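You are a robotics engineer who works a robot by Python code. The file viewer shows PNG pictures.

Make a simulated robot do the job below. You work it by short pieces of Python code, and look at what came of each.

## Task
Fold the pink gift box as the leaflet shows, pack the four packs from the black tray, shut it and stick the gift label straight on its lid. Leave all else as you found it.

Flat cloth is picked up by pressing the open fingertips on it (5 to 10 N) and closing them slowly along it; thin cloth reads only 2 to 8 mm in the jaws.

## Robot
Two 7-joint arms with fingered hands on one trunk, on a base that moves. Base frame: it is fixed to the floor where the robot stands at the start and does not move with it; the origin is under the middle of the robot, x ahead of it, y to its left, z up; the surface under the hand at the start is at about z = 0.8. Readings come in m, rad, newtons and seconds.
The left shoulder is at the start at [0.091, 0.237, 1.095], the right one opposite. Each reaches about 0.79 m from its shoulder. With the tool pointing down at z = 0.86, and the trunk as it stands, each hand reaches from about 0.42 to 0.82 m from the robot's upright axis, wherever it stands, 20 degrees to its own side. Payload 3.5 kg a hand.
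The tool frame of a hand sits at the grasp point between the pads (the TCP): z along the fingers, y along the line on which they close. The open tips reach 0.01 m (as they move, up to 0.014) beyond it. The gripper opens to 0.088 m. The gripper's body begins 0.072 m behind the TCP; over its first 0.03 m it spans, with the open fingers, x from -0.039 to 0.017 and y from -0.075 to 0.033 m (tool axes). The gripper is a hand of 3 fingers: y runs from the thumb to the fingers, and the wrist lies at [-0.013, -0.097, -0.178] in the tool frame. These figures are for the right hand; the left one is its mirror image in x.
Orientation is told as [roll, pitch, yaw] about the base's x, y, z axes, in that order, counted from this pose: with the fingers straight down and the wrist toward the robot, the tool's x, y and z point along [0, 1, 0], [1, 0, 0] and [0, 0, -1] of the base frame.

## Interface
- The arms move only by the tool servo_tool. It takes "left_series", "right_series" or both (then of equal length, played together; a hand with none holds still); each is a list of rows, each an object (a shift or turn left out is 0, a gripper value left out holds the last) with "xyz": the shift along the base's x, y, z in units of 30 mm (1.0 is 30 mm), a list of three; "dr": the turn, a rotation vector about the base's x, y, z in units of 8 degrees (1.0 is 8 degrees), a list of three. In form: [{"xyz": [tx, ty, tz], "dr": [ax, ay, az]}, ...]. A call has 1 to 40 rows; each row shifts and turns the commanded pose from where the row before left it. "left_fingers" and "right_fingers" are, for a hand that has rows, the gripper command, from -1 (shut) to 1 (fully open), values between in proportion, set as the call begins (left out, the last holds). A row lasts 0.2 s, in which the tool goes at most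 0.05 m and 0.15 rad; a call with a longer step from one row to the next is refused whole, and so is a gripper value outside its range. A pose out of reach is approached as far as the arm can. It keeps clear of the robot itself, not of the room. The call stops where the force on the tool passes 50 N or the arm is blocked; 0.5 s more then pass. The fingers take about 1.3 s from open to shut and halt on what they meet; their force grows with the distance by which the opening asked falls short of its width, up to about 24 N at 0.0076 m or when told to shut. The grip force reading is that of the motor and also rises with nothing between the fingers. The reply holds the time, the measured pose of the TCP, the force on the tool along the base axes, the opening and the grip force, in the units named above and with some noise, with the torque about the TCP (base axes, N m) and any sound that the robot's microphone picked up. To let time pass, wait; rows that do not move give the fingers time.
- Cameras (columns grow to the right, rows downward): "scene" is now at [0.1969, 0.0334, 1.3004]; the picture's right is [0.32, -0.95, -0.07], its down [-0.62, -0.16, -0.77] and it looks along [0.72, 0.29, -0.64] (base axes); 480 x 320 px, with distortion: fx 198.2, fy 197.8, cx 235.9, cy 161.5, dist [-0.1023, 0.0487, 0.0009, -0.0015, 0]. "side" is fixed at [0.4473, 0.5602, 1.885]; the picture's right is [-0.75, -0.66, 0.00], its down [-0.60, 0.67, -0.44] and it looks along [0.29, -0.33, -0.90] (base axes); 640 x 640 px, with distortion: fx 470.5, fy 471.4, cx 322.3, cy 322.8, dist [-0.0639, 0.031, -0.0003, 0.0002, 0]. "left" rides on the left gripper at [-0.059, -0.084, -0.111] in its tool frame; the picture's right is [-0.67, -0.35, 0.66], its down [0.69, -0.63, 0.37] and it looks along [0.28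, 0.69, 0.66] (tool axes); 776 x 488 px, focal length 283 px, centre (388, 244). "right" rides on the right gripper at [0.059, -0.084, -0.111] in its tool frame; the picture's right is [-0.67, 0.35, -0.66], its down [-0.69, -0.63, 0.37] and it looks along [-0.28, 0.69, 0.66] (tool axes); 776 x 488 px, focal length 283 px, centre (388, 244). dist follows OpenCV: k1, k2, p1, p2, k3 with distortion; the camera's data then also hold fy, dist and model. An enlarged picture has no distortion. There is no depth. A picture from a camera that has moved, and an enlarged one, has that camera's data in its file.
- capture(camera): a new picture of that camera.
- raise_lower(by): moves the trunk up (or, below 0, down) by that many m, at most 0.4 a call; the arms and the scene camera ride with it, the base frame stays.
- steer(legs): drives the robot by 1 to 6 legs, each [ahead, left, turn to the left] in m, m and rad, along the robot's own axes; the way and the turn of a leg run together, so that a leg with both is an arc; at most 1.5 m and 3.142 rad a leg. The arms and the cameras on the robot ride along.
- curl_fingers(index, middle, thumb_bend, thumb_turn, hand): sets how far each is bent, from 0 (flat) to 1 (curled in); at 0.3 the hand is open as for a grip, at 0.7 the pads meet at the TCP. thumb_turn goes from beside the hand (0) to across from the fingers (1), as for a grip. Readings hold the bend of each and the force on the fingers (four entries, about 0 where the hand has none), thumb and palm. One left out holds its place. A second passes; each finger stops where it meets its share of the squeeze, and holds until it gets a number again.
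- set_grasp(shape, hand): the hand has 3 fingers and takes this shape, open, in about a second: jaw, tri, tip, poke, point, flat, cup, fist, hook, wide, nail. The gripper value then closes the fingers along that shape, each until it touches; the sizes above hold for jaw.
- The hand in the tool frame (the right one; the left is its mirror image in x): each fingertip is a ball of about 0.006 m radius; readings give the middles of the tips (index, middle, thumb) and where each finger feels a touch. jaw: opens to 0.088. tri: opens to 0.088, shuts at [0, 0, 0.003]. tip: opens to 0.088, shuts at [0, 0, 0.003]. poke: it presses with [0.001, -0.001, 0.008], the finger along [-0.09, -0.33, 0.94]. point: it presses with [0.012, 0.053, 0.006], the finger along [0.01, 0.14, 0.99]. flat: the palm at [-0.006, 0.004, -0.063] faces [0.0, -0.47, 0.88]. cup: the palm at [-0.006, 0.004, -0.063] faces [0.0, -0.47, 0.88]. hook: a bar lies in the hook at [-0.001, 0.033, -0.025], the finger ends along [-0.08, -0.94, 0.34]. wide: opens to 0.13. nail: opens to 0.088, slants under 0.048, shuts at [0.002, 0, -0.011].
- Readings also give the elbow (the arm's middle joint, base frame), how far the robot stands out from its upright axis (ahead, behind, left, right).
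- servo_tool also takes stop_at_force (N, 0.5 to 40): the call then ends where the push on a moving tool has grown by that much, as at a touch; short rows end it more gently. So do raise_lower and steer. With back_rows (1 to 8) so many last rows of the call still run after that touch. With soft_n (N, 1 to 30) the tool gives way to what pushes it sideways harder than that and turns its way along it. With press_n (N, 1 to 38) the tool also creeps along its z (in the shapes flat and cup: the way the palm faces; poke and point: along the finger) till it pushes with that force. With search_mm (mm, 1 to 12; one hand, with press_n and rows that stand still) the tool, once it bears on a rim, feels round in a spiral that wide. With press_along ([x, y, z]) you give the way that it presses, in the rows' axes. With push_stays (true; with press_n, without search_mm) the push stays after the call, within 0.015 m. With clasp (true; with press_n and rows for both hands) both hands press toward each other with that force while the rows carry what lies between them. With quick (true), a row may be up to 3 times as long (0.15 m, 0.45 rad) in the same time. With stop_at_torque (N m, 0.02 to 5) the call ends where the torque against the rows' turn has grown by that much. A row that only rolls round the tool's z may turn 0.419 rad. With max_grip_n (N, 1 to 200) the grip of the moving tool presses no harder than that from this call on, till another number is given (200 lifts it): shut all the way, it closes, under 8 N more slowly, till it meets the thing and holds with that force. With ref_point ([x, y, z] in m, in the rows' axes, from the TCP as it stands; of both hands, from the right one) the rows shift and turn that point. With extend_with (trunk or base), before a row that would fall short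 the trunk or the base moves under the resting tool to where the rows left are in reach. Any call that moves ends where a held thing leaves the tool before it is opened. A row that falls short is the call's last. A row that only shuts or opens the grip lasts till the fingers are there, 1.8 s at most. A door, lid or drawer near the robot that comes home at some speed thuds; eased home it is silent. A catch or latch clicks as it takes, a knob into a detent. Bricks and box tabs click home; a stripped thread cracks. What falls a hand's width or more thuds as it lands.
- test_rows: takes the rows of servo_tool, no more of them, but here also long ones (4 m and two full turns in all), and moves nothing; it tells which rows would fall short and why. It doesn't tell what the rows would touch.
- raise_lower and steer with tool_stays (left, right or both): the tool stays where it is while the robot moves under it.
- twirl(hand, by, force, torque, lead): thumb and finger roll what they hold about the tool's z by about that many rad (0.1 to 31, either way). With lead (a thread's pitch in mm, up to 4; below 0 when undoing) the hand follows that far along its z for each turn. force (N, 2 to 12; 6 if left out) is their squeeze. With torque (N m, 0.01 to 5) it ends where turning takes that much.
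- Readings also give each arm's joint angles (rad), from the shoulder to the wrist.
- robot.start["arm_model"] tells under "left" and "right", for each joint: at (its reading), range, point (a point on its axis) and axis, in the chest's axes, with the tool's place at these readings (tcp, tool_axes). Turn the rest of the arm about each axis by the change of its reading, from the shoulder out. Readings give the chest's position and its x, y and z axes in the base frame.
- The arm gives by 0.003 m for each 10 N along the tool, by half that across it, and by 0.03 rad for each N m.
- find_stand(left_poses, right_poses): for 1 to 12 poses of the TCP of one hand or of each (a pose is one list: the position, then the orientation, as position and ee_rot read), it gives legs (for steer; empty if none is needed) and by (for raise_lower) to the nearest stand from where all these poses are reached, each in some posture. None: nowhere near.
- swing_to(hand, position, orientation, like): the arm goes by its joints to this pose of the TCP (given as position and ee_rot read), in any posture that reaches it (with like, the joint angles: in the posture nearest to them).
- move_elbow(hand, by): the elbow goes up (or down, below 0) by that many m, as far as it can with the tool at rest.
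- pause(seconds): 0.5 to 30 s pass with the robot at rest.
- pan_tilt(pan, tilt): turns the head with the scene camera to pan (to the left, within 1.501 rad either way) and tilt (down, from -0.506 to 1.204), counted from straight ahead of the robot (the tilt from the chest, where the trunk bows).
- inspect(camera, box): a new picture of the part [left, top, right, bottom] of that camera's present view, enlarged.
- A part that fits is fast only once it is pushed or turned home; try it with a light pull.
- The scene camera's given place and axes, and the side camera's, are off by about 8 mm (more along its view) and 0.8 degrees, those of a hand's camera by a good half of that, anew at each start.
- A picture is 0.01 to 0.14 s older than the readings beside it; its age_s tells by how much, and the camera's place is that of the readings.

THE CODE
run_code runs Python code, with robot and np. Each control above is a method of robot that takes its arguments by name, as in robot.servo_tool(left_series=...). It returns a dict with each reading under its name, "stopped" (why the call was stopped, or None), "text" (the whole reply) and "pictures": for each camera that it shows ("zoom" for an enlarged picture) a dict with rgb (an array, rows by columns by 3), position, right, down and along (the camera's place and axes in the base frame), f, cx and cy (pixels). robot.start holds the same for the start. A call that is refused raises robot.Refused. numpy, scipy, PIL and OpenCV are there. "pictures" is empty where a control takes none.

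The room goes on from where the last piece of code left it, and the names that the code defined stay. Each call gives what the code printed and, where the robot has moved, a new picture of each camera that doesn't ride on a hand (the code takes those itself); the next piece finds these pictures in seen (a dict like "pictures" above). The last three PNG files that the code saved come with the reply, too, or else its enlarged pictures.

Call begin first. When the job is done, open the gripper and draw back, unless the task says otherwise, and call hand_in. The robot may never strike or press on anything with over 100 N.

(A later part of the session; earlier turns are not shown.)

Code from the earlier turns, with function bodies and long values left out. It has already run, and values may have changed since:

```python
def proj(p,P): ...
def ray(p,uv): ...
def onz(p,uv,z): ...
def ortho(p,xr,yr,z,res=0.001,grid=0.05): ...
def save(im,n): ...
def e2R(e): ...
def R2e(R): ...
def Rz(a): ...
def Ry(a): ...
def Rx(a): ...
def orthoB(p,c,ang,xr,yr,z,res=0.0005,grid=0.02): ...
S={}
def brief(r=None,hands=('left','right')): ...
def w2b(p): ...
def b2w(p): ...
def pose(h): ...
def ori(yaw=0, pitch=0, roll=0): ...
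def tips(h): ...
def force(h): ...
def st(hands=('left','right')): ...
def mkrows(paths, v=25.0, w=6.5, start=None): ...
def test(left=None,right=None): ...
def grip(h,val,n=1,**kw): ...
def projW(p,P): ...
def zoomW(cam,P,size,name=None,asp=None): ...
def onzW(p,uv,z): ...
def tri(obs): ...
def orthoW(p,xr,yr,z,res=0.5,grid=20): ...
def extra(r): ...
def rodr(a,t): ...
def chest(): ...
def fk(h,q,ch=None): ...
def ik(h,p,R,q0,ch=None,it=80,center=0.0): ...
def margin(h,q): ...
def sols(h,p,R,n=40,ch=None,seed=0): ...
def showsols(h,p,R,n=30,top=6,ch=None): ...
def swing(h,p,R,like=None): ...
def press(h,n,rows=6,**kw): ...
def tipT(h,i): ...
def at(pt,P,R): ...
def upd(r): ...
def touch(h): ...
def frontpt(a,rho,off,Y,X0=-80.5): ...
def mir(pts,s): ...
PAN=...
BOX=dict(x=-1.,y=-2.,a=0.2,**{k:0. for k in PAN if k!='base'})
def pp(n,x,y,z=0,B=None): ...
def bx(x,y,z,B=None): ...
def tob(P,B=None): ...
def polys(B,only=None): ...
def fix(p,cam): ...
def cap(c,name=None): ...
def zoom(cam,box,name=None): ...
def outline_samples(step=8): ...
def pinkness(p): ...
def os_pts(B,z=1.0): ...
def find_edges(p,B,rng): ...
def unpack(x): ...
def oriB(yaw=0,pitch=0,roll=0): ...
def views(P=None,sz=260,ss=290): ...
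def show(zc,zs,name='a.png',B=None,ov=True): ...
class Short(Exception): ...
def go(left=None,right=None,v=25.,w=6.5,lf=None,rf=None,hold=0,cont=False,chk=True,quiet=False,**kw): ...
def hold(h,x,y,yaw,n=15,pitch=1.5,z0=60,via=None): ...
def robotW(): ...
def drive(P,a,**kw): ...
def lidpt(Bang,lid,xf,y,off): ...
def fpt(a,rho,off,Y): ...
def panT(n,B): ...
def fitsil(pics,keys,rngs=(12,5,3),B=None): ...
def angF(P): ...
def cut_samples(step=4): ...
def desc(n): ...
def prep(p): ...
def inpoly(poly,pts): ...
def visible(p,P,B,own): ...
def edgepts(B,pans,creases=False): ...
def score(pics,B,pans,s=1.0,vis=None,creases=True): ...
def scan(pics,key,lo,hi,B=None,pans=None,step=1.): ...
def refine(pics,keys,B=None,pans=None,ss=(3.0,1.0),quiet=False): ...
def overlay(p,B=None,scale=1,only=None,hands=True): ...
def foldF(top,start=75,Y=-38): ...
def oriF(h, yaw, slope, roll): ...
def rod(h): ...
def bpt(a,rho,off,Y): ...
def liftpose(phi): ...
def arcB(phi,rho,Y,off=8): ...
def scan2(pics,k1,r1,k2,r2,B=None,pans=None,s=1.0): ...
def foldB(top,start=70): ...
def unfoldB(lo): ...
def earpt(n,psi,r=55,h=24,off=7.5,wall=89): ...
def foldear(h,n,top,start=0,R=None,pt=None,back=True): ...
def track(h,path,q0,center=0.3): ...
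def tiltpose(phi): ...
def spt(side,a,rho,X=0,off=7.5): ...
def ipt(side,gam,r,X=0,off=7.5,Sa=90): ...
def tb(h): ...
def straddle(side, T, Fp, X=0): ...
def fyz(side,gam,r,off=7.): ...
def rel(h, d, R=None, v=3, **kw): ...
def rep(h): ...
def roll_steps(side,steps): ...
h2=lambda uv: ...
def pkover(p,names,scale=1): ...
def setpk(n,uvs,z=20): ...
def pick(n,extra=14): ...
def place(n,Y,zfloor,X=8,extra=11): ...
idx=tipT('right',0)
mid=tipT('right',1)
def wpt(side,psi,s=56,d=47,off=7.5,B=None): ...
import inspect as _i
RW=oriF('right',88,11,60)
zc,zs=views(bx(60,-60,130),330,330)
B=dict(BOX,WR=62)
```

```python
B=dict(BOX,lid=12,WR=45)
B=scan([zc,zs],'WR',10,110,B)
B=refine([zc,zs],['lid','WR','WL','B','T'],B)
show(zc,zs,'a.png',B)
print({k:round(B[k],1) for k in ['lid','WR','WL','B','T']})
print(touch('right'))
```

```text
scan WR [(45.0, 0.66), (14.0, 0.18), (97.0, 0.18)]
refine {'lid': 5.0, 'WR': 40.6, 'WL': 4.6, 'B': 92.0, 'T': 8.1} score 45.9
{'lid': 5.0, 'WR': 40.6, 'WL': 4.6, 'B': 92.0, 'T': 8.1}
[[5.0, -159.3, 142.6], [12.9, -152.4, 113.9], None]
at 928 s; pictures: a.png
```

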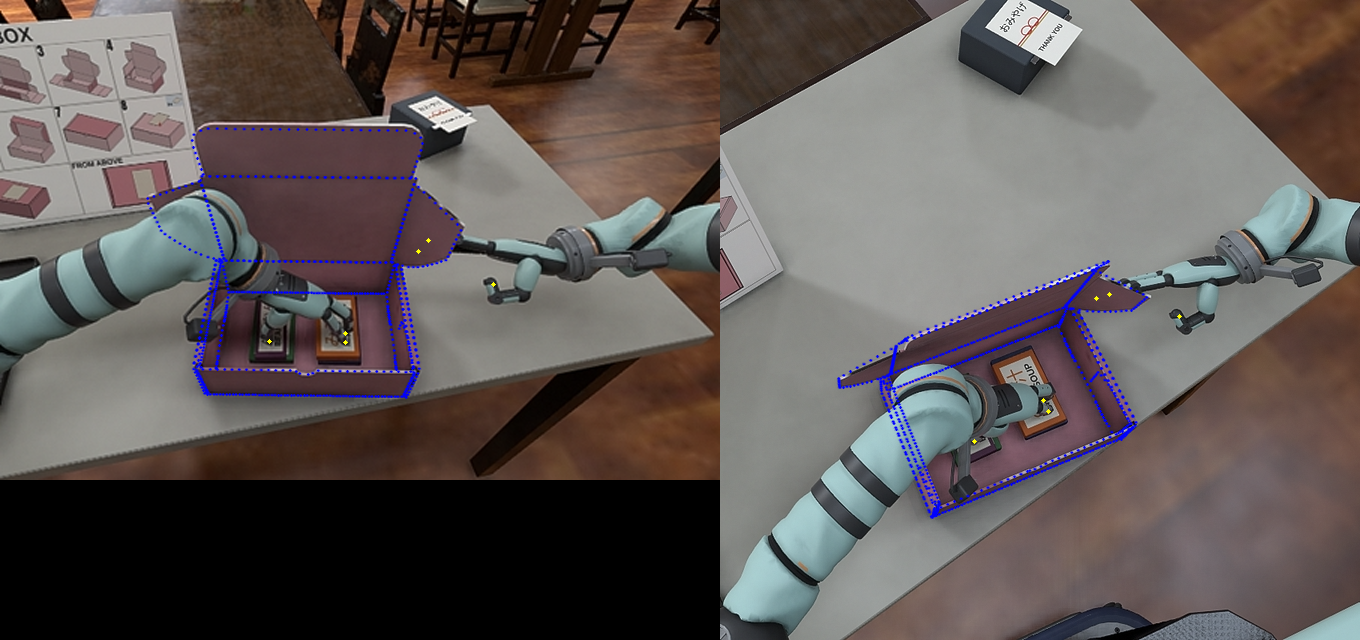

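```python
B1=dict(BOX,B=90,lid=3)
for a in (60,72,84,96):
    go(right=at(idx,wpt('R',a,B=B1),RW),v=5); print(a,end=' '); rep('right')
zc,zs=views(bx(60,-60,130),330,330)
B=dict(B,WR=95,lid=3,B=90)
B=scan([zc,zs],'lid',-10,30,B)
B=scan([zc,zs],'WR',50,140,B)
B=refine([zc,zs],['lid','WR','WL','B','T'],B)
show(zc,zs,'a.png',B)
```

```text
60 w 0.0688 [3.4, 0.0, 0.1, 0.1, 0.0, 0.0] [[39.3, -143.2, 124.6], [57.0, -137.4, 118.4], [-3.6, -214.9, 116.1]] F [ 2.  -1.7 -1.2]
72 w 0.0705 [0.1, 4.9, 0.0, 0.1, 0.0, 0.0] [[36.9, -135.1, 128.3], [44.2, -129.7, 110.8], [-8.0, -206.5, 114.1]] F [ 2.2 -4.4  1.6]
84 w 0.0686 [0.0, 4.0, 0.0, 0.0, 0.1, 0.1] [[27.2, -124.6, 126.7], [47.7, -119.8, 113.7], [-14.7, -196.0, 113.5]] F [-0.5 -3.7  1. ]
96 w 0.0687 [1.7, 0.4, 0.0, 0.0, 0.0, 0.0] [[28.7, -113.7, 127.4], [27.6, -109.4, 105.4], [-13.2, -185.2, 114.4]] F [-0.6 -1.3  0.6]
scan lid [(-5.0, 0.32), (18.0, 0.19), (23.0, 0.17)]
scan WR [(100.0, 0.69), (120.0, 0.39), (127.0, 0.39)]
refine {'lid': -0.6, 'WR': 103.0, 'WL': -5.8, 'B': 87.2, 'T': 9.7} score 41.1
at 935 s; pictures: scene, side, a.png
```

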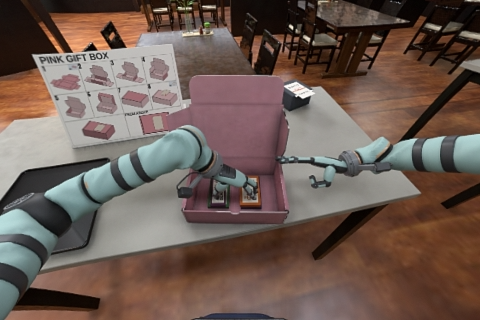

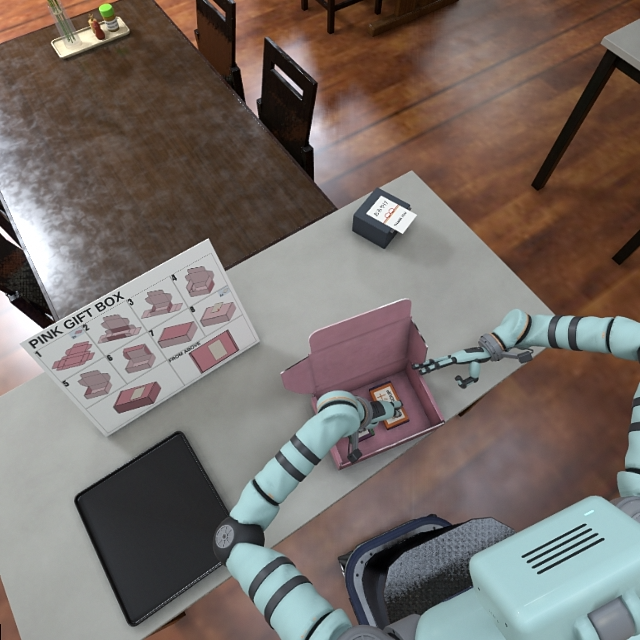

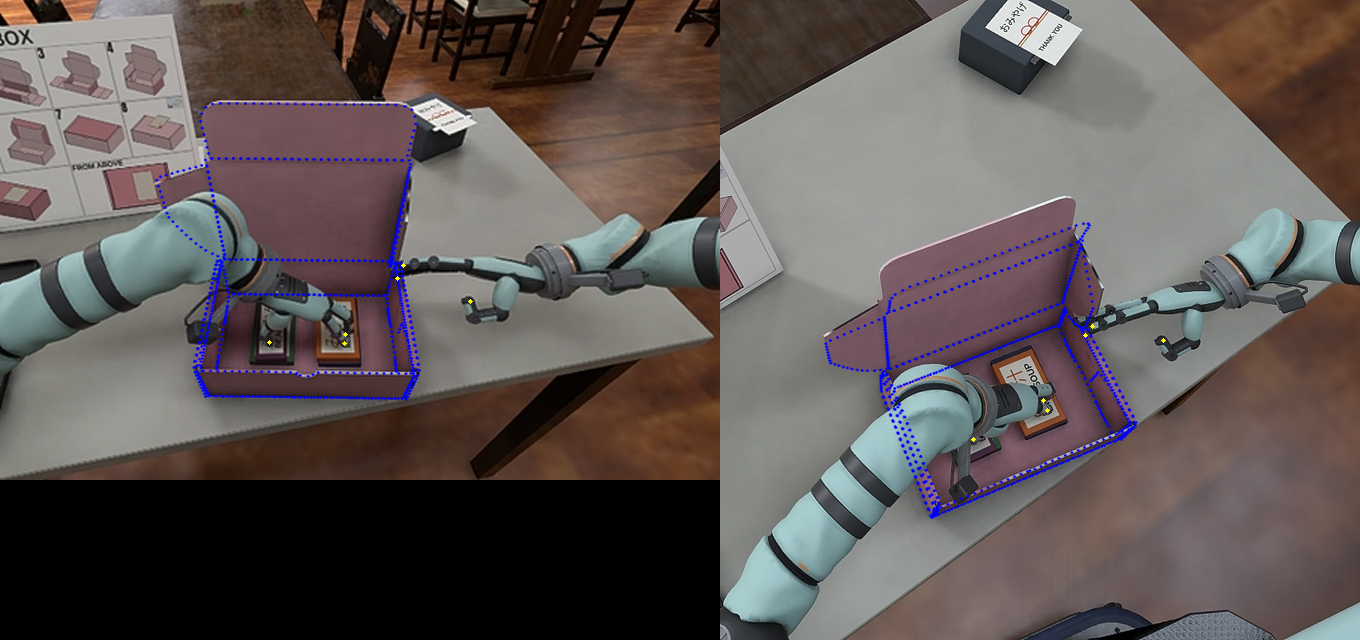

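```python
B=dict(BOX,WR=80,lid=-8,B=87,T=1.5,WL=3)
B=scan([zc,zs],'lid',-25,10,B,pans=['lid','T','WL'])
B=scan([zc,zs],'WR',50,110,B)
B=refine([zc,zs],['lid','WR','B'],B)
z2=zoomW('side',bx(60,-115,130),150); z1=zoomW('scene',bx(60,-115,130),150)
show(z1,z2,'a.png',B)
show(zc,zs,'b.png',B)
print(touch('right'))
```

```text
scan lid [(-7.0, 0.35), (2.0, 0.3), (-24.0, 0.17)]
scan WR [(90.0, 0.62), (100.0, 0.58), (69.0, 0.23)]
refine {'lid': -3.9, 'WR': 92.6, 'B': 84.9} score 42.3
[[-16.0, -128.6, 131.9], [-13.5, -129.5, 111.2], None]
at 937 s; pictures: a.png, b.png
```

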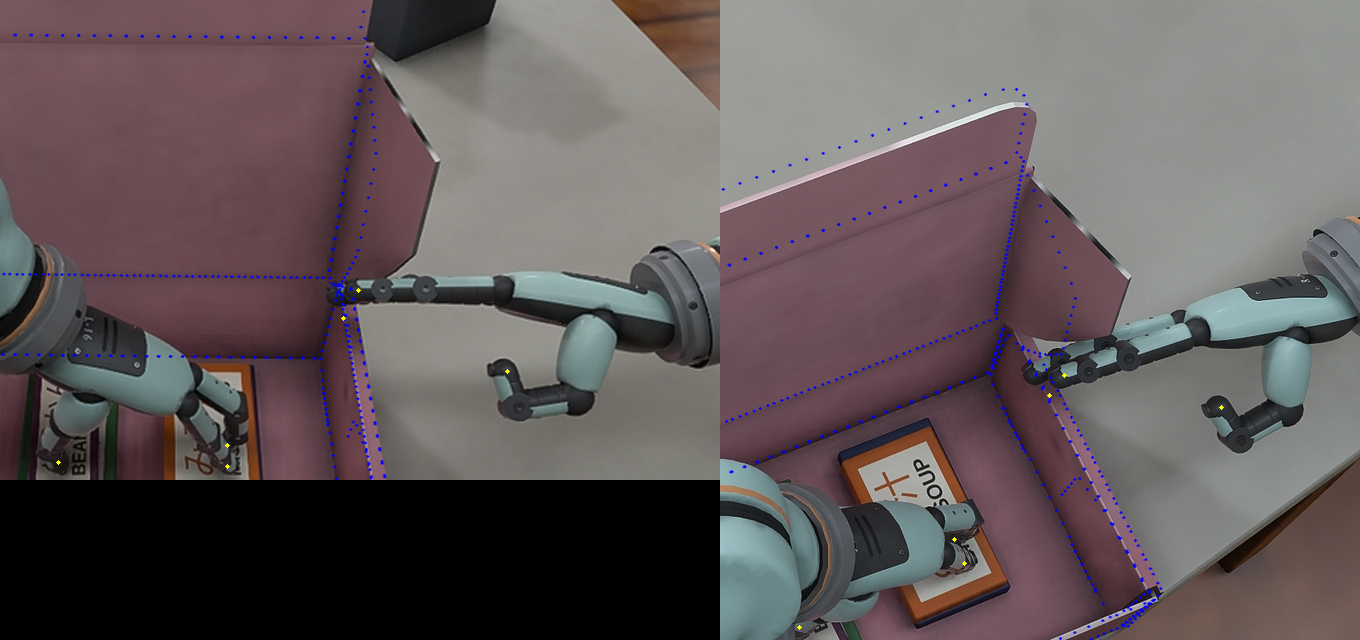

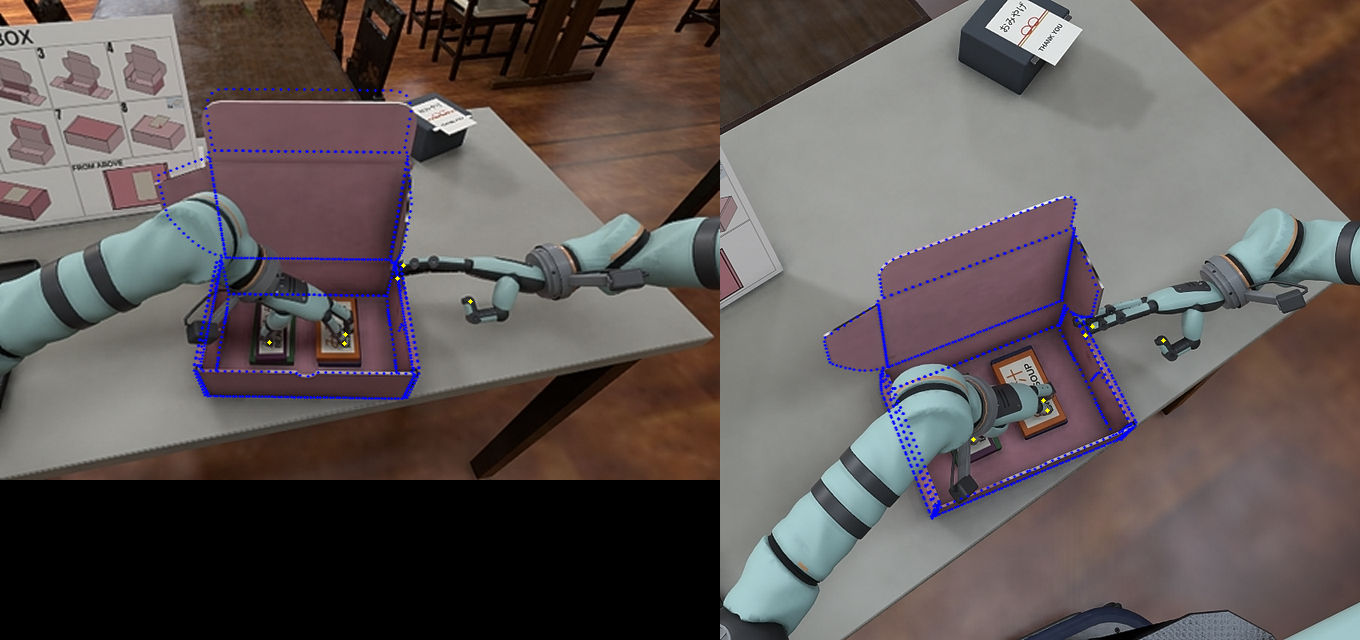

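```python
go(right=[at(idx,bx(15,-116,130),RW),at(idx,bx(15,-200,135),RW)],v=8)
rep('right'); rep('left')
zc,zs=views(bx(60,-60,130),330,330)
B=dict(BOX,WR=60,lid=0,B=87,T=1.5,WL=3)
B=scan([zc,zs],'lid',-25,15,B,pans=['lid','T','WL'])
B=scan([zc,zs],'WR',20,110,B)
B=refine([zc,zs],['lid','WR','B','x','y','a'],B)
show(zc,zs,'b.png',B)
```

```text
w 0.0694 [0.0, 0.1, 0.1, 0.0, 0.0, 0.0] [[14.6, -197.9, 132.8], [26.1, -193.2, 115.8], [-26.2, -271.3, 119.2]] F [ 0.8 -0.9 -0.1]
w 0.0778 [0.0, 7.0, 0.1, 0.0, 8.1, 0.1] [[-22.0, -48.8, 33.3], [-8.2, -49.6, 32.5], [-22.2, 47.1, 33.4]] F [ 1.2  0.  15.3]
scan lid [(-4.0, 0.51), (-19.0, 0.18), (4.0, 0.1)]
scan WR [(67.0, 0.92), (107.0, 0.29), (103.0, 0.29)]
refine {'lid': -0.3, 'WR': 67.1, 'B': 84.0, 'x': -61.5, 'y': -26.0, 'a': 7.6} score 49.6
at 944 s; pictures: scene, side, b.png
```

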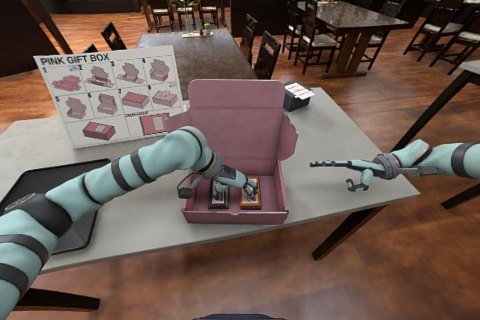

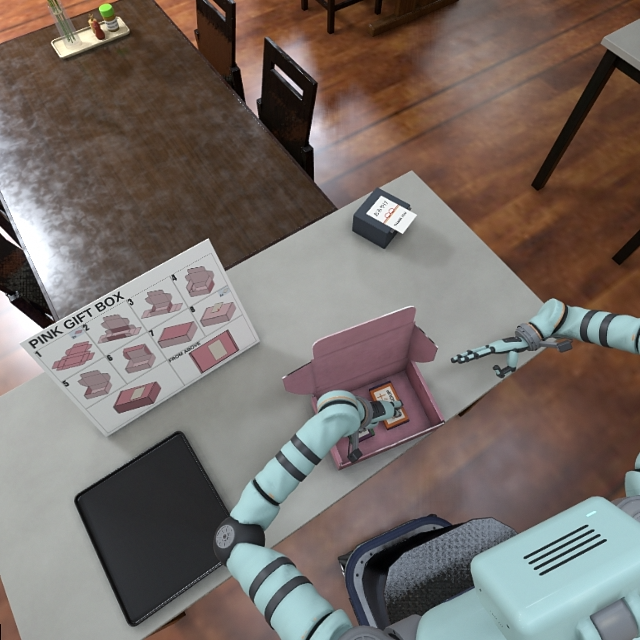

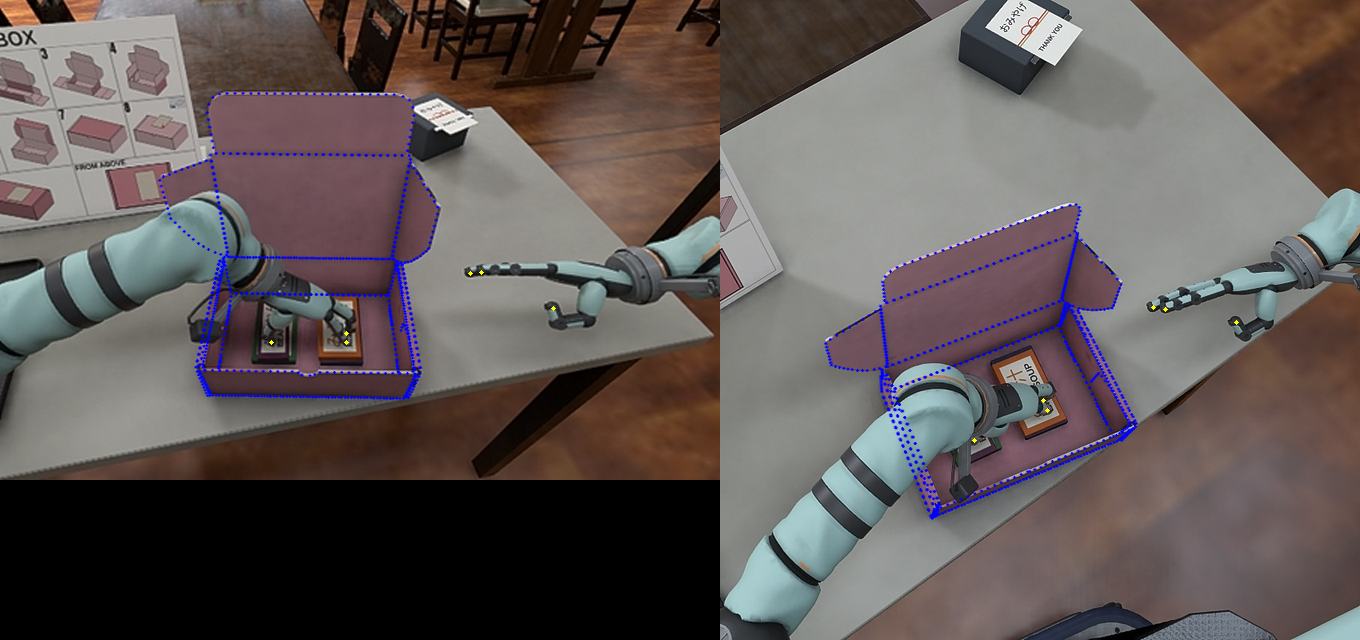

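```python
BOX.update(x=B['x'],y=B['y'],a=7.7,B=84.5,lid=0,WR=67)
RW=oriF('right',88,11,60)
B1=dict(BOX,B=84,lid=-2)
def wp(a,off=7.5,d=36,s=74,B=None): return wpt('R',a,s=s,d=d,off=off,B=B or B1)
go(right=[at(mid,bx(50,-190,150),RW),at(mid,wp(67,off=16),RW)],v=10)
for a in (75,90,103,115):
    go(right=at(mid,wp(a),RW),v=4); print(a,tob(wp(a)).round(1),end=' '); rep('right')
upd(robot.pause(seconds=0.6))
zc,zs=views(bx(60,-60,130),330,330)
B=dict(BOX,WR=115,lid=-4)
B=scan([zc,zs],'lid',-25,15,B,pans=['lid','T','WL'])
B=scan([zc,zs],'WR',80,140,B)
B=refine([zc,zs],['lid','WR','B'],B)
show(zc,zs,'b.png',B)
```

```text
75 [  64.9 -129.   152.2] w 0.0683 [0.0, 1.0, 0.1, 0.0, 0.0, 0.0] [[51.5, -135.0, 169.9], [64.8, -129.3, 153.3], [11.1, -206.4, 156.6]] F [-0.3 -0.9 -0.1]
90 [  61.8 -119.9  152.6] w 0.0687 [0.0, 2.4, 0.0, 0.0, 0.0, 0.0] [[52.1, -126.6, 170.6], [61.9, -120.1, 152.2], [10.2, -198.2, 156.8]] F [ 0.4 -2.   1.2]
103 [  61.  -111.6  152.7] w 0.0689 [0.1, 2.5, 0.0, 0.0, 0.1, 0.0] [[49.7, -117.4, 169.3], [57.3, -111.5, 153.4], [7.5, -188.6, 156.5]] F [-1.1 -2.9  0.6]
115 [  62.  -104.   152.6] w 0.0696 [0.1, 2.1, 0.0, 0.1, 0.0, 0.0] [[52.0, -108.5, 169.8], [49.5, -103.4, 154.3], [9.2, -181.4, 156.4]] F [-1.9 -2.9  1.3]
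scan lid [(-7.0, 0.59), (3.0, 0.14)]
scan WR [(119.0, 0.86), (103.0, 0.64), (84.0, 0.29)]
refine {'lid': -6.8, 'WR': 118.9, 'B': 84.4} score 50.2
at 955 s; pictures: scene, side, b.png
```

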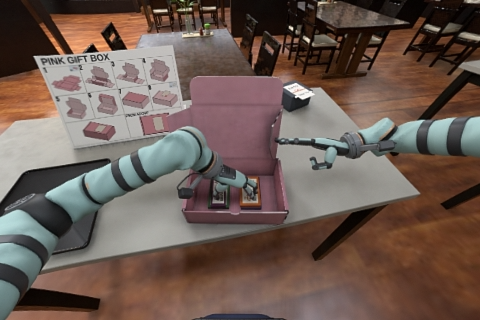

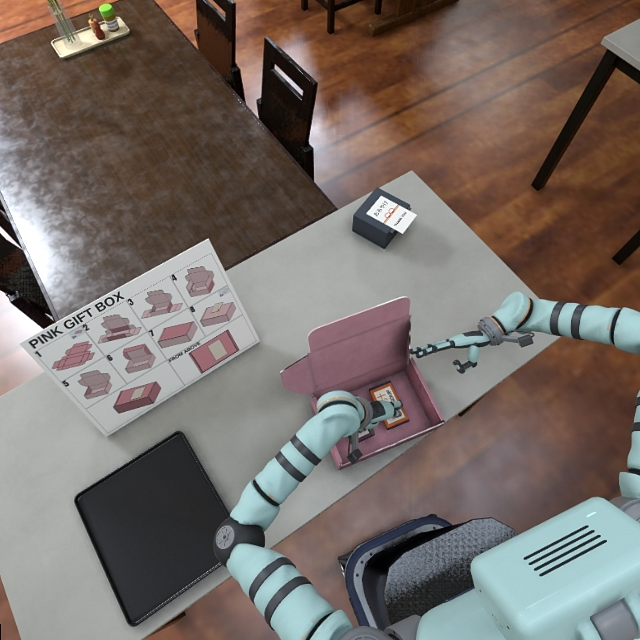

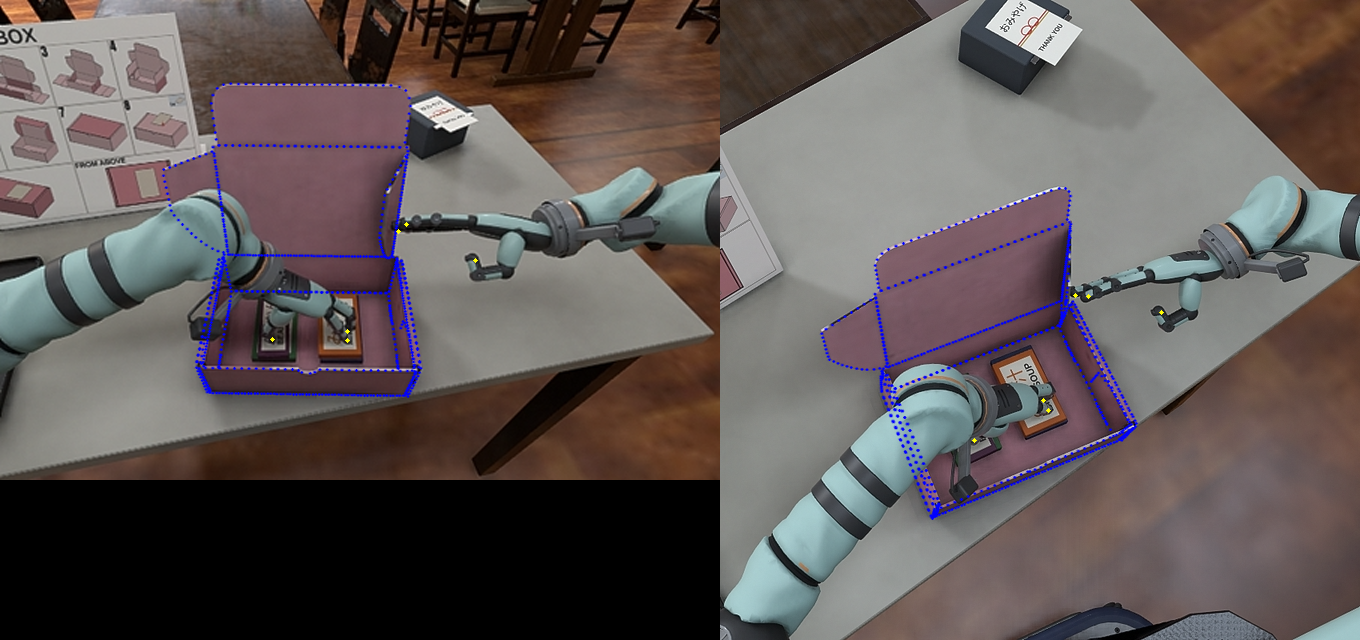

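```python
z2=zoomW('side',bx(70,-105,160),110); z1=zoomW('scene',bx(70,-105,160),110)
show(z1,z2,'a.png',B,ov=False)
B2=scan([z1,z2],'WR',80,140,B)
show(z1,z2,'b.png',B2)
rep('right'); print([tob(t).round(1) if t is not None else None for t in touch('right')])
```

```text
scan WR [(120.0, 0.69), (117.0, 0.68), (101.0, 0.49)]
w 0.069 [0.0, 3.0, 0.0, 0.1, 0.0, 0.0] [[51.2, -110.6, 169.3], [65.3, -106.7, 144.5], [9.5, -182.2, 155.6]] F [-2.1 -2.6 -1.8]
[None, array([  71.4, -103.2,  141.6]), None]
at 957 s; pictures: a.png, b.png
```

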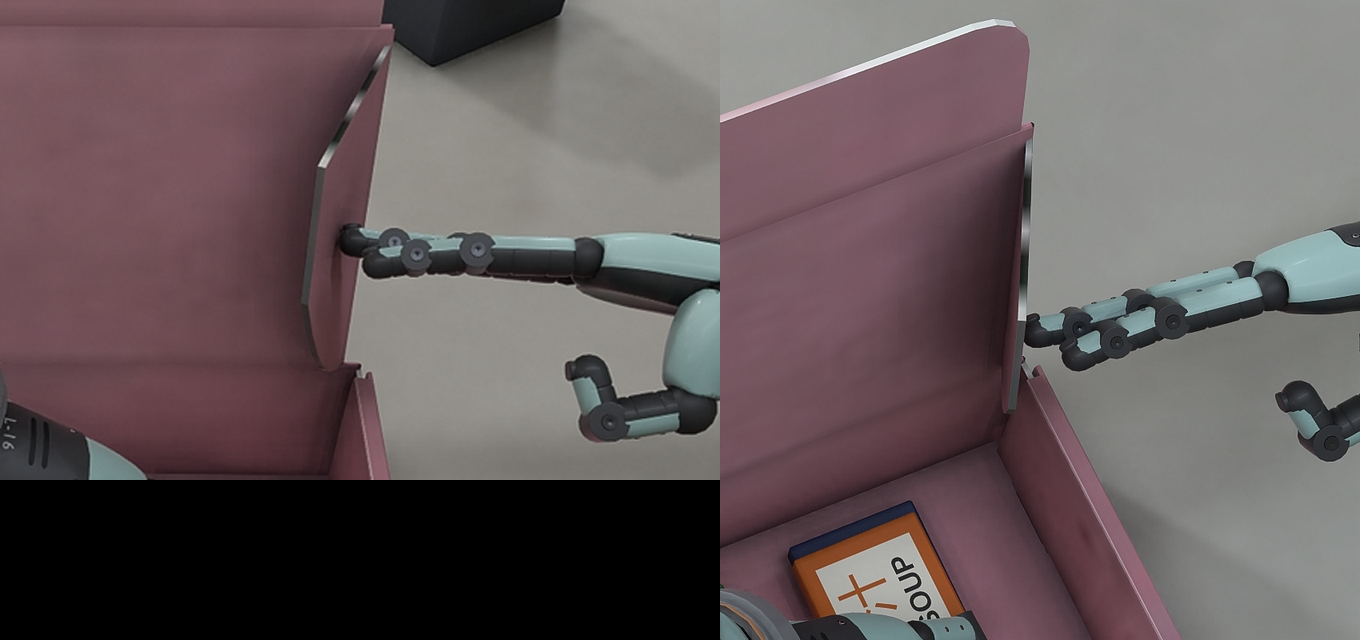

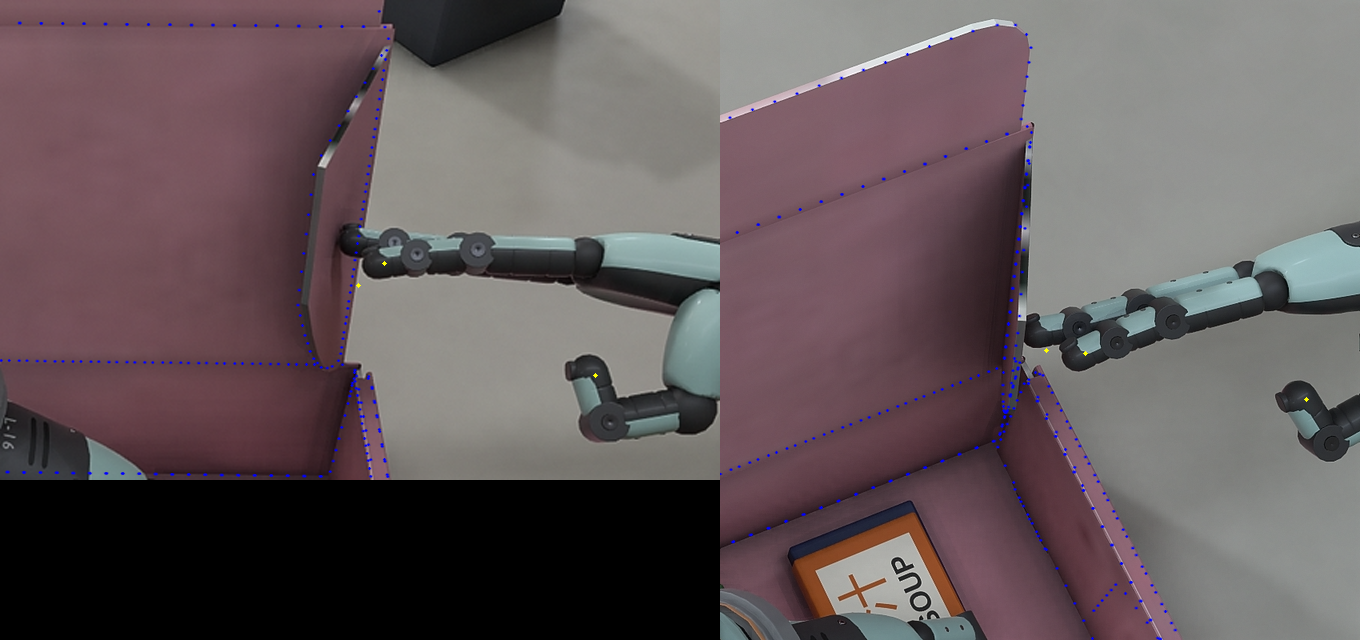

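```python
go(right=at(mid,wp(126),RW),v=3); rep('right')
upd(robot.pause(seconds=0.6))
z2=zoomW('side',bx(70,-105,160),200); z1=zoomW('scene',bx(70,-105,160),200)
B=scan([z1,z2],'lid',-25,15,dict(B,WR=130),pans=['lid','T','WL'])
B=scan([z1,z2],'WR',100,150,B)
go(right=[at(mid,wp(100),RW),at(mid,bx(50,-170,152),RW)],v=6)
upd(robot.pause(seconds=1.5))
zc,zs=views(bx(60,-60,130),330,330)
B=dict(BOX,WR=90,lid=-2)
B=scan([zc,zs],'lid',-25,15,B,pans=['lid','T','WL'])
B=scan([zc,zs],'WR',60,120,B)
B=refine([zc,zs],['lid','WR','B'],B)
show(zc,zs,'b.png',B)
```

```text
w 0.0689 [0.0, 3.0, 0.0, 0.1, 0.0, 0.0] [[53.2, -103.9, 171.6], [70.8, -99.1, 149.8], [11.8, -175.6, 157.7]] F [-1.7 -2.   1.8]
scan lid [(-6.0, 0.42), (4.0, 0.07), (13.0, 0.04)]
scan WR [(124.0, 0.98), (129.0, 0.91), (102.0, 0.62)]
scan lid [(-1.0, 0.55), (-16.0, 0.18), (7.0, 0.13)]
scan WR [(98.0, 0.86)]
refine {'lid': -1.1, 'WR': 98.0, 'B': 84.2} score 49.0
at 968 s; pictures: scene, side, b.png
```

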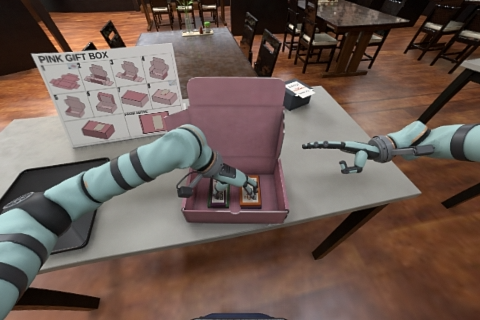

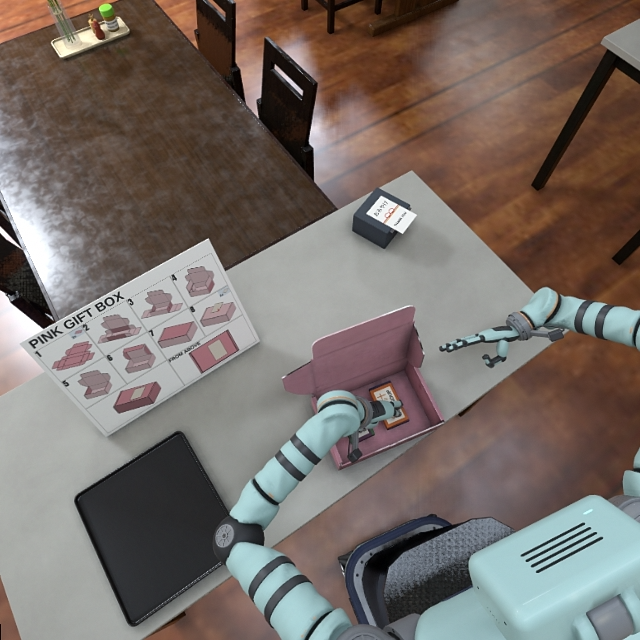

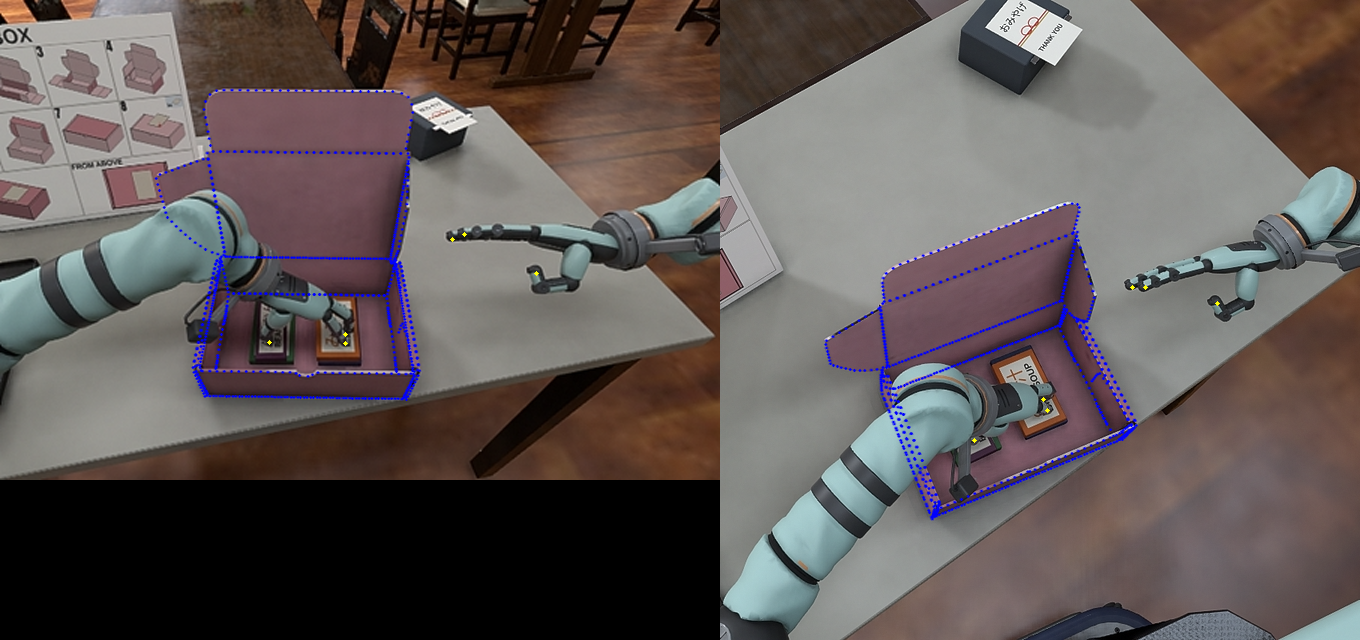

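```python
BOX.update(WR=98,lid=-1,B=84.2)
go(right=at(mid,bx(0,-260,170),RW),v=20)
pL,RL=pose('left'); print(tob(pL))
go(left=(pL+[0,0,14],RL),v=4,chk=False)
go(left=(bx(-40,20,170),RL),v=15)
rep('left')
print(S['left_joint angles'],S['right_joint angles'])
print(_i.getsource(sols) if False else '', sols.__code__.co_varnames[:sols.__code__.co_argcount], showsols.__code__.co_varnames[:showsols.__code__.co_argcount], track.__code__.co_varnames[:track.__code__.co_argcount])
for yaw in (60,70,88):
    print(yaw); showsols('right',bx(-12,0,35),oriB(yaw))
LW=oriF('left',-88,11,60)
midL=mid*[-1,1,1]; idxL=idx*[-1,1,1]
print('left rod'); showsols('left',*at(midL,wpt('L',0,s=74,d=36),LW)); showsols('left',*at(midL,wpt('L',120,s=74,d=36),LW))
```

```text
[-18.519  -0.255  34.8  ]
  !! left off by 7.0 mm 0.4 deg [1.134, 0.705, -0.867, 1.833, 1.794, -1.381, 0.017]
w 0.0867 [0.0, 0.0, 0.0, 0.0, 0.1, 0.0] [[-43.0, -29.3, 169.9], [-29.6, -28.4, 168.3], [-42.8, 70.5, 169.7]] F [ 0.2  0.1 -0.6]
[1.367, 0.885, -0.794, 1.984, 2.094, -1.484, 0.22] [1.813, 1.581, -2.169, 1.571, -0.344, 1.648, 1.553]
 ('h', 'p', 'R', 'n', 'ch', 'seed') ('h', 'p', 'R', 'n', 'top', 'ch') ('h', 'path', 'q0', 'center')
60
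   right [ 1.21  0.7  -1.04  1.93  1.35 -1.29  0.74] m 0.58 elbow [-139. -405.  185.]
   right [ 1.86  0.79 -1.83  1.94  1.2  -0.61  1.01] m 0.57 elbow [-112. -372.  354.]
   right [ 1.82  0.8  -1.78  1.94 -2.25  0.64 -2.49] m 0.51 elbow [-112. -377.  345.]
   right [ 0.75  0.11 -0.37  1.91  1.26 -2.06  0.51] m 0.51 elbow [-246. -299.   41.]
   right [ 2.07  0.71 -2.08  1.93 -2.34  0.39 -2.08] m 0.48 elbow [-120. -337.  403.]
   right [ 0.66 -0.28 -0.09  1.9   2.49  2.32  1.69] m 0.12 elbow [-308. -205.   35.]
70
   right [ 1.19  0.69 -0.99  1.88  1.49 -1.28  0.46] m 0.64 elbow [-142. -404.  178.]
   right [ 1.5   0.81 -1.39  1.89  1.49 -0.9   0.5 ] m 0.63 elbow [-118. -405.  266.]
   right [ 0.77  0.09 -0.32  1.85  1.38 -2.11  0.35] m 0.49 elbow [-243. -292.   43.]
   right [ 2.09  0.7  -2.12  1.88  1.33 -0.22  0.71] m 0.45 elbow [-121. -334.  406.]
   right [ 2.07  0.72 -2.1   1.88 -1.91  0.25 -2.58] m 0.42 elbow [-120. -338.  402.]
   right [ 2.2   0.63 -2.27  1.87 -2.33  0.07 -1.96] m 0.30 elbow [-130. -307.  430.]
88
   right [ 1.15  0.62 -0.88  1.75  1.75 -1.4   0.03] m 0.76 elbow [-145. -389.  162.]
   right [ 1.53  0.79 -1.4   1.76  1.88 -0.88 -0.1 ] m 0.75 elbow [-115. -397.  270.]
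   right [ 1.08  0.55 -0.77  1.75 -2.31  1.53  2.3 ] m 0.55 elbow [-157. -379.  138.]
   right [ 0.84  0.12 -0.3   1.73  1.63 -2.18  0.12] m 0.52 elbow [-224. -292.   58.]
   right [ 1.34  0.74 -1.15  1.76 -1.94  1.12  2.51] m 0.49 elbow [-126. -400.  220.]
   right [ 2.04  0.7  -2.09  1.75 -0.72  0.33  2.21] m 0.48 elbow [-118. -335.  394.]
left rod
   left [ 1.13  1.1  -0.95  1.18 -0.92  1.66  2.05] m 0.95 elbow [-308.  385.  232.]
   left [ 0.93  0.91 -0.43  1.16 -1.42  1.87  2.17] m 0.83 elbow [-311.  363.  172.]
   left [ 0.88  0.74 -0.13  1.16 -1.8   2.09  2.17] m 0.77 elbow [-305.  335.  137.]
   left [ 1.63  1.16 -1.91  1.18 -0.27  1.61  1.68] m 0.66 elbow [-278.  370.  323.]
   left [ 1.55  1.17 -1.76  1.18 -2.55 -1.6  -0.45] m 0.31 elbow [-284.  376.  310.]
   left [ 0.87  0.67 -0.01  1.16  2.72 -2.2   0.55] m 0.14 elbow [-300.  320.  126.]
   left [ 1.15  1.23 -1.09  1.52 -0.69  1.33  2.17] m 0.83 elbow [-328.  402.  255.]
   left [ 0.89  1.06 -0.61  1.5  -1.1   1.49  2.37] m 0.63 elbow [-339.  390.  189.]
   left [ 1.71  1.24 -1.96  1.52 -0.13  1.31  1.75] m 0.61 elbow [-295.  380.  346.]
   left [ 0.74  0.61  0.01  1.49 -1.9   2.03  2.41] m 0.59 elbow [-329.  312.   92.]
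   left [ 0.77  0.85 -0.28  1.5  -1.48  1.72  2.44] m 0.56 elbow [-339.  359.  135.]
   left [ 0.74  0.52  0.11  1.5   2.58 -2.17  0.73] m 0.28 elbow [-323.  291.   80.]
at 975 s; pictures: scene, side
```

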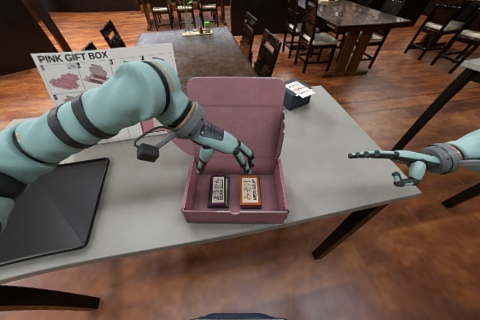

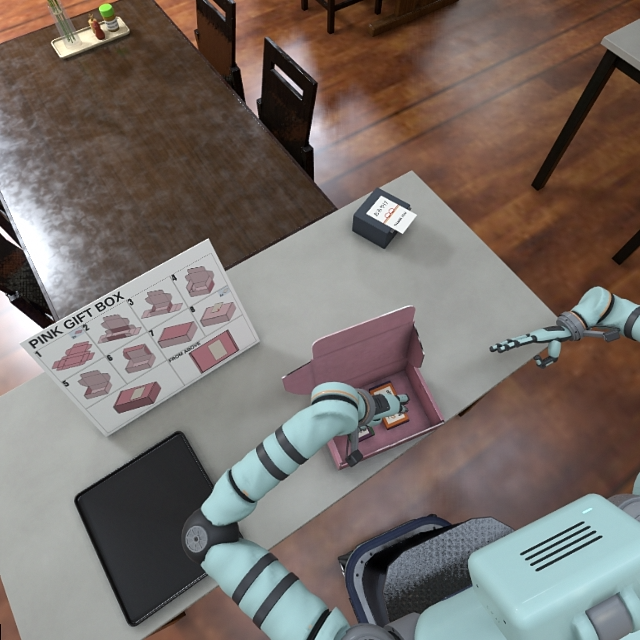

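```python
go(left=[(bx(-70,120,215),oriB(-80)),(bx(-90,300,230),oriB(-70))],v=25)
q=ik('left',bx(-90,300,230),oriB(-70),[1.1,1.2,-1.2,1.8,-0.8,1.5,1.6],center=0.3); print(q)
upd(robot.set_grasp(shape='jaw',hand='right'))
go(right=(bx(-90,-300,230),oriB(70)),v=25)
q2=ik('right',bx(-90,-300,230),oriB(70),[1.3,0.9,-1.0,1.9,1.8,-1.4,0.4],center=0.3); print(q2)
print(S['left_joint angles'],S['right_joint angles'])
showsols('right',bx(-90,-300,230),oriB(70))
```

```text
(array([ 1.323,  1.987, -0.968,  2.088, -1.069,  1.278,  1.926]), True)
(array([ 1.161,  1.976, -0.773,  2.146,  2.739, -1.22 , -0.424]), True)
[0.836, 2.047, -0.513, 2.075, 2.861, -1.227, -0.585] [2.281, 1.983, -1.885, 2.175, -1.203, 1.271, 2.073]
   right [ 0.34  1.73  0.21  2.09 -1.34  1.45  2.14] m 0.42 elbow [-332. -614.  342.]
   right [ 0.56  1.36  0.24  2.11 -1.78  1.9   2.15] m 0.41 elbow [-289. -599.  247.]
   right [ 0.56  2.08 -0.24  2.11 -0.9   1.13  1.96] m 0.40 elbow [-359. -588.  434.]
   right [ 0.94  1.99 -0.56  2.13 -1.04  1.21  2.03] m 0.38 elbow [-353. -599.  410.]
   right [ 1.31  1.97 -0.92  2.15 -1.09  1.23  2.05] m 0.36 elbow [-351. -602.  403.]
   right [ 2.44  0.    2.06  2.16  0.4   2.5  -0.56] m 0.36 elbow [-199. -162.  462.]
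at 983 s; pictures: scene, side
```

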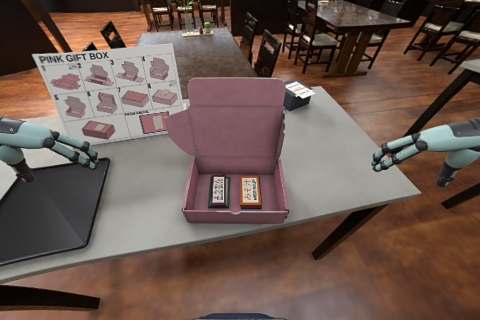

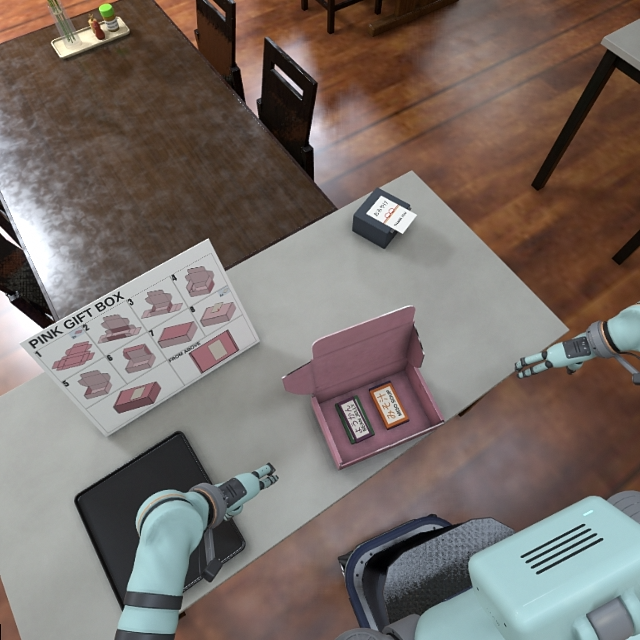

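```python
r=swing('left',bx(-90,300,230),oriB(-70),q[0]); print(S['left_joint angles'], tob(pose('left')[0]))
q2=ik('right',bx(-70,-300,240),oriB(35),[1.3,0.9,-1.0,1.9,1.8,-1.4,0.6],center=0.3); print(q2)
r=swing('right',bx(-70,-300,240),oriB(35),q2[0]); print(S['right_joint angles'], tob(pose('right')[0]))
rod('left')
zc,zs=views(bx(60,0,130),330,330)
B=refine([zc,zs],['lid','WR','WL','B','x','y','a','T'],BOX)
show(zc,zs,'b.png',B)
```

```text
[1.161, 2.009, -0.806, 2.086, -1.033, 1.274, 1.906] [-90.439 300.602 230.9  ]
(array([ 1.092,  2.048, -0.637,  2.278,  2.281, -1.02 ,  0.36 ]), True)
[1.089, 2.068, -0.627, 2.286, 2.302, -1.014, 0.347] [ -69.758 -299.971  240.2  ]
[[-0.0063, 0.033, 0.0067], [0.0096, 0.0625, -0.0059], [-0.0069, -0.0019, -0.034]]
refine {'lid': -1.5, 'WR': 98.5, 'WL': 3.1, 'B': 84.7, 'x': -61.0, 'y': -26.1, 'a': 7.7, 'T': 1.4} score 54.9
at 996 s; pictures: scene, side, b.png
```

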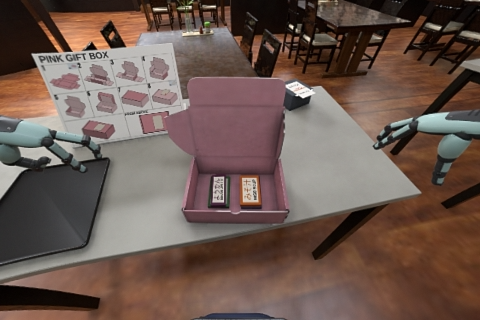

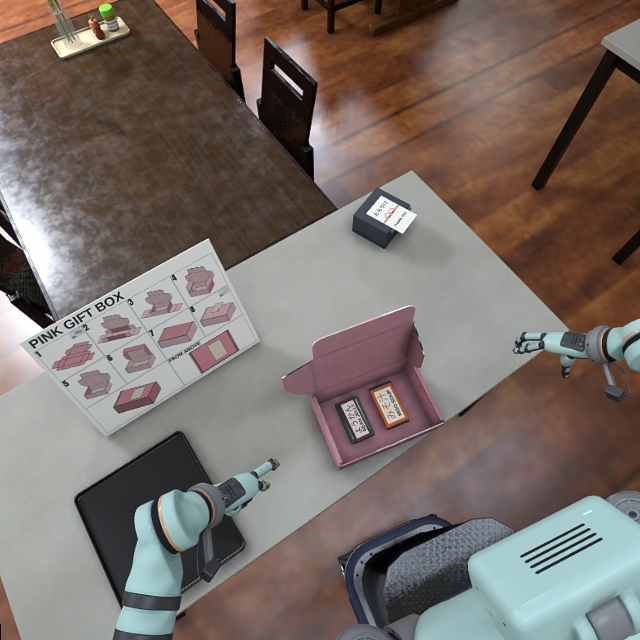

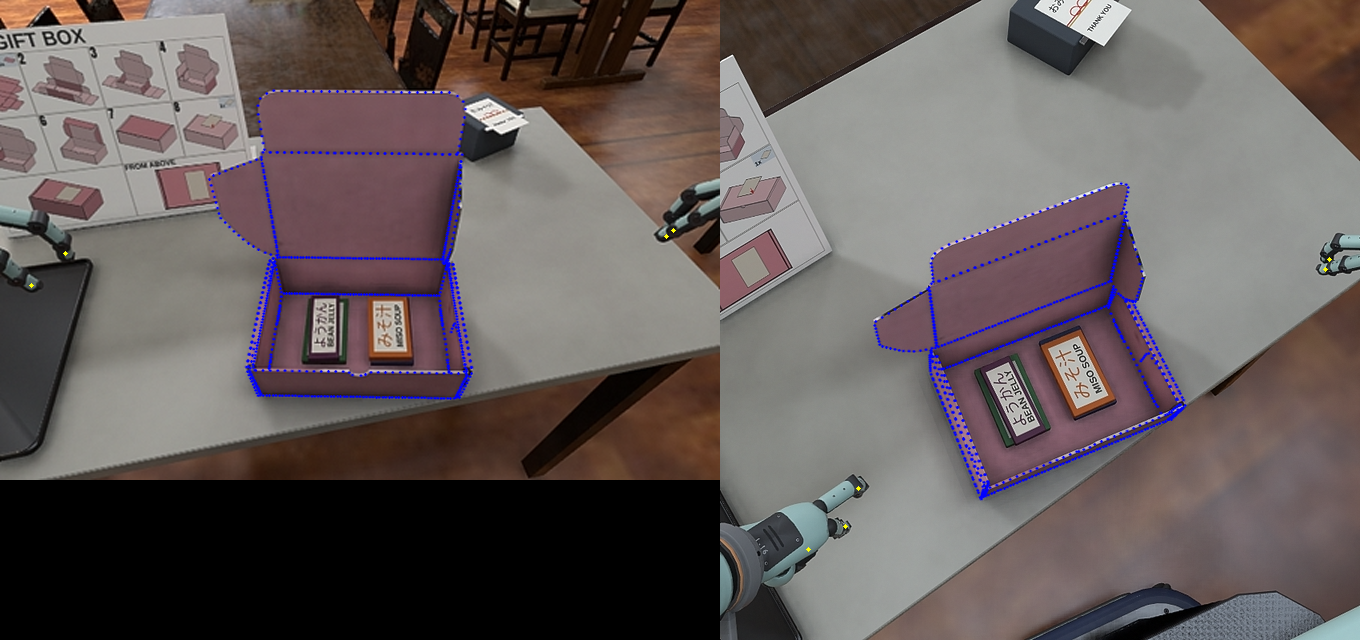

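```python
BOX.update(B)
upd(robot.servo_tool(left_series=[{'xyz':[0,0,0]}],max_grip_n=200))
for k in range(3):
    upd(robot.curl_fingers(index=0.0,middle=0.0,hand='left')); upd(robot.pause(seconds=1.0)); print(S['left_fingertips'])
    if S['left_fingertips'][0][1]>0.08: break
RH=oriB(72)
go(right=[(bx(-70,-140,240),oriB(60)),(bx(-30,-10,170),RH),(bx(-14,0,100),RH),(bx(-14,0,52),RH)],v=20,rf=1)
rep('right')
zc,zs=views(bx(30,0,100),300,300); show(zc,zs,'b.png',BOX)
```

```text
[[-0.009, 0.0751, -0.0139], [0.0086, 0.0888, -0.0155], [-0.0069, -0.0019, -0.034]]
[[-0.0099, 0.0809, -0.0215], [0.0086, 0.0888, -0.0155], [-0.0069, -0.0019, -0.034]]
w 0.086 [0.0, 0.0, 0.0, 0.0, 0.1, 0.0] [[-2.6, 49.1, 49.9], [10.2, 46.0, 49.0], [-30.1, -46.0, 50.5]] F [-0.7  0.1  0.6]
at 1007 s; pictures: scene, side, b.png
```

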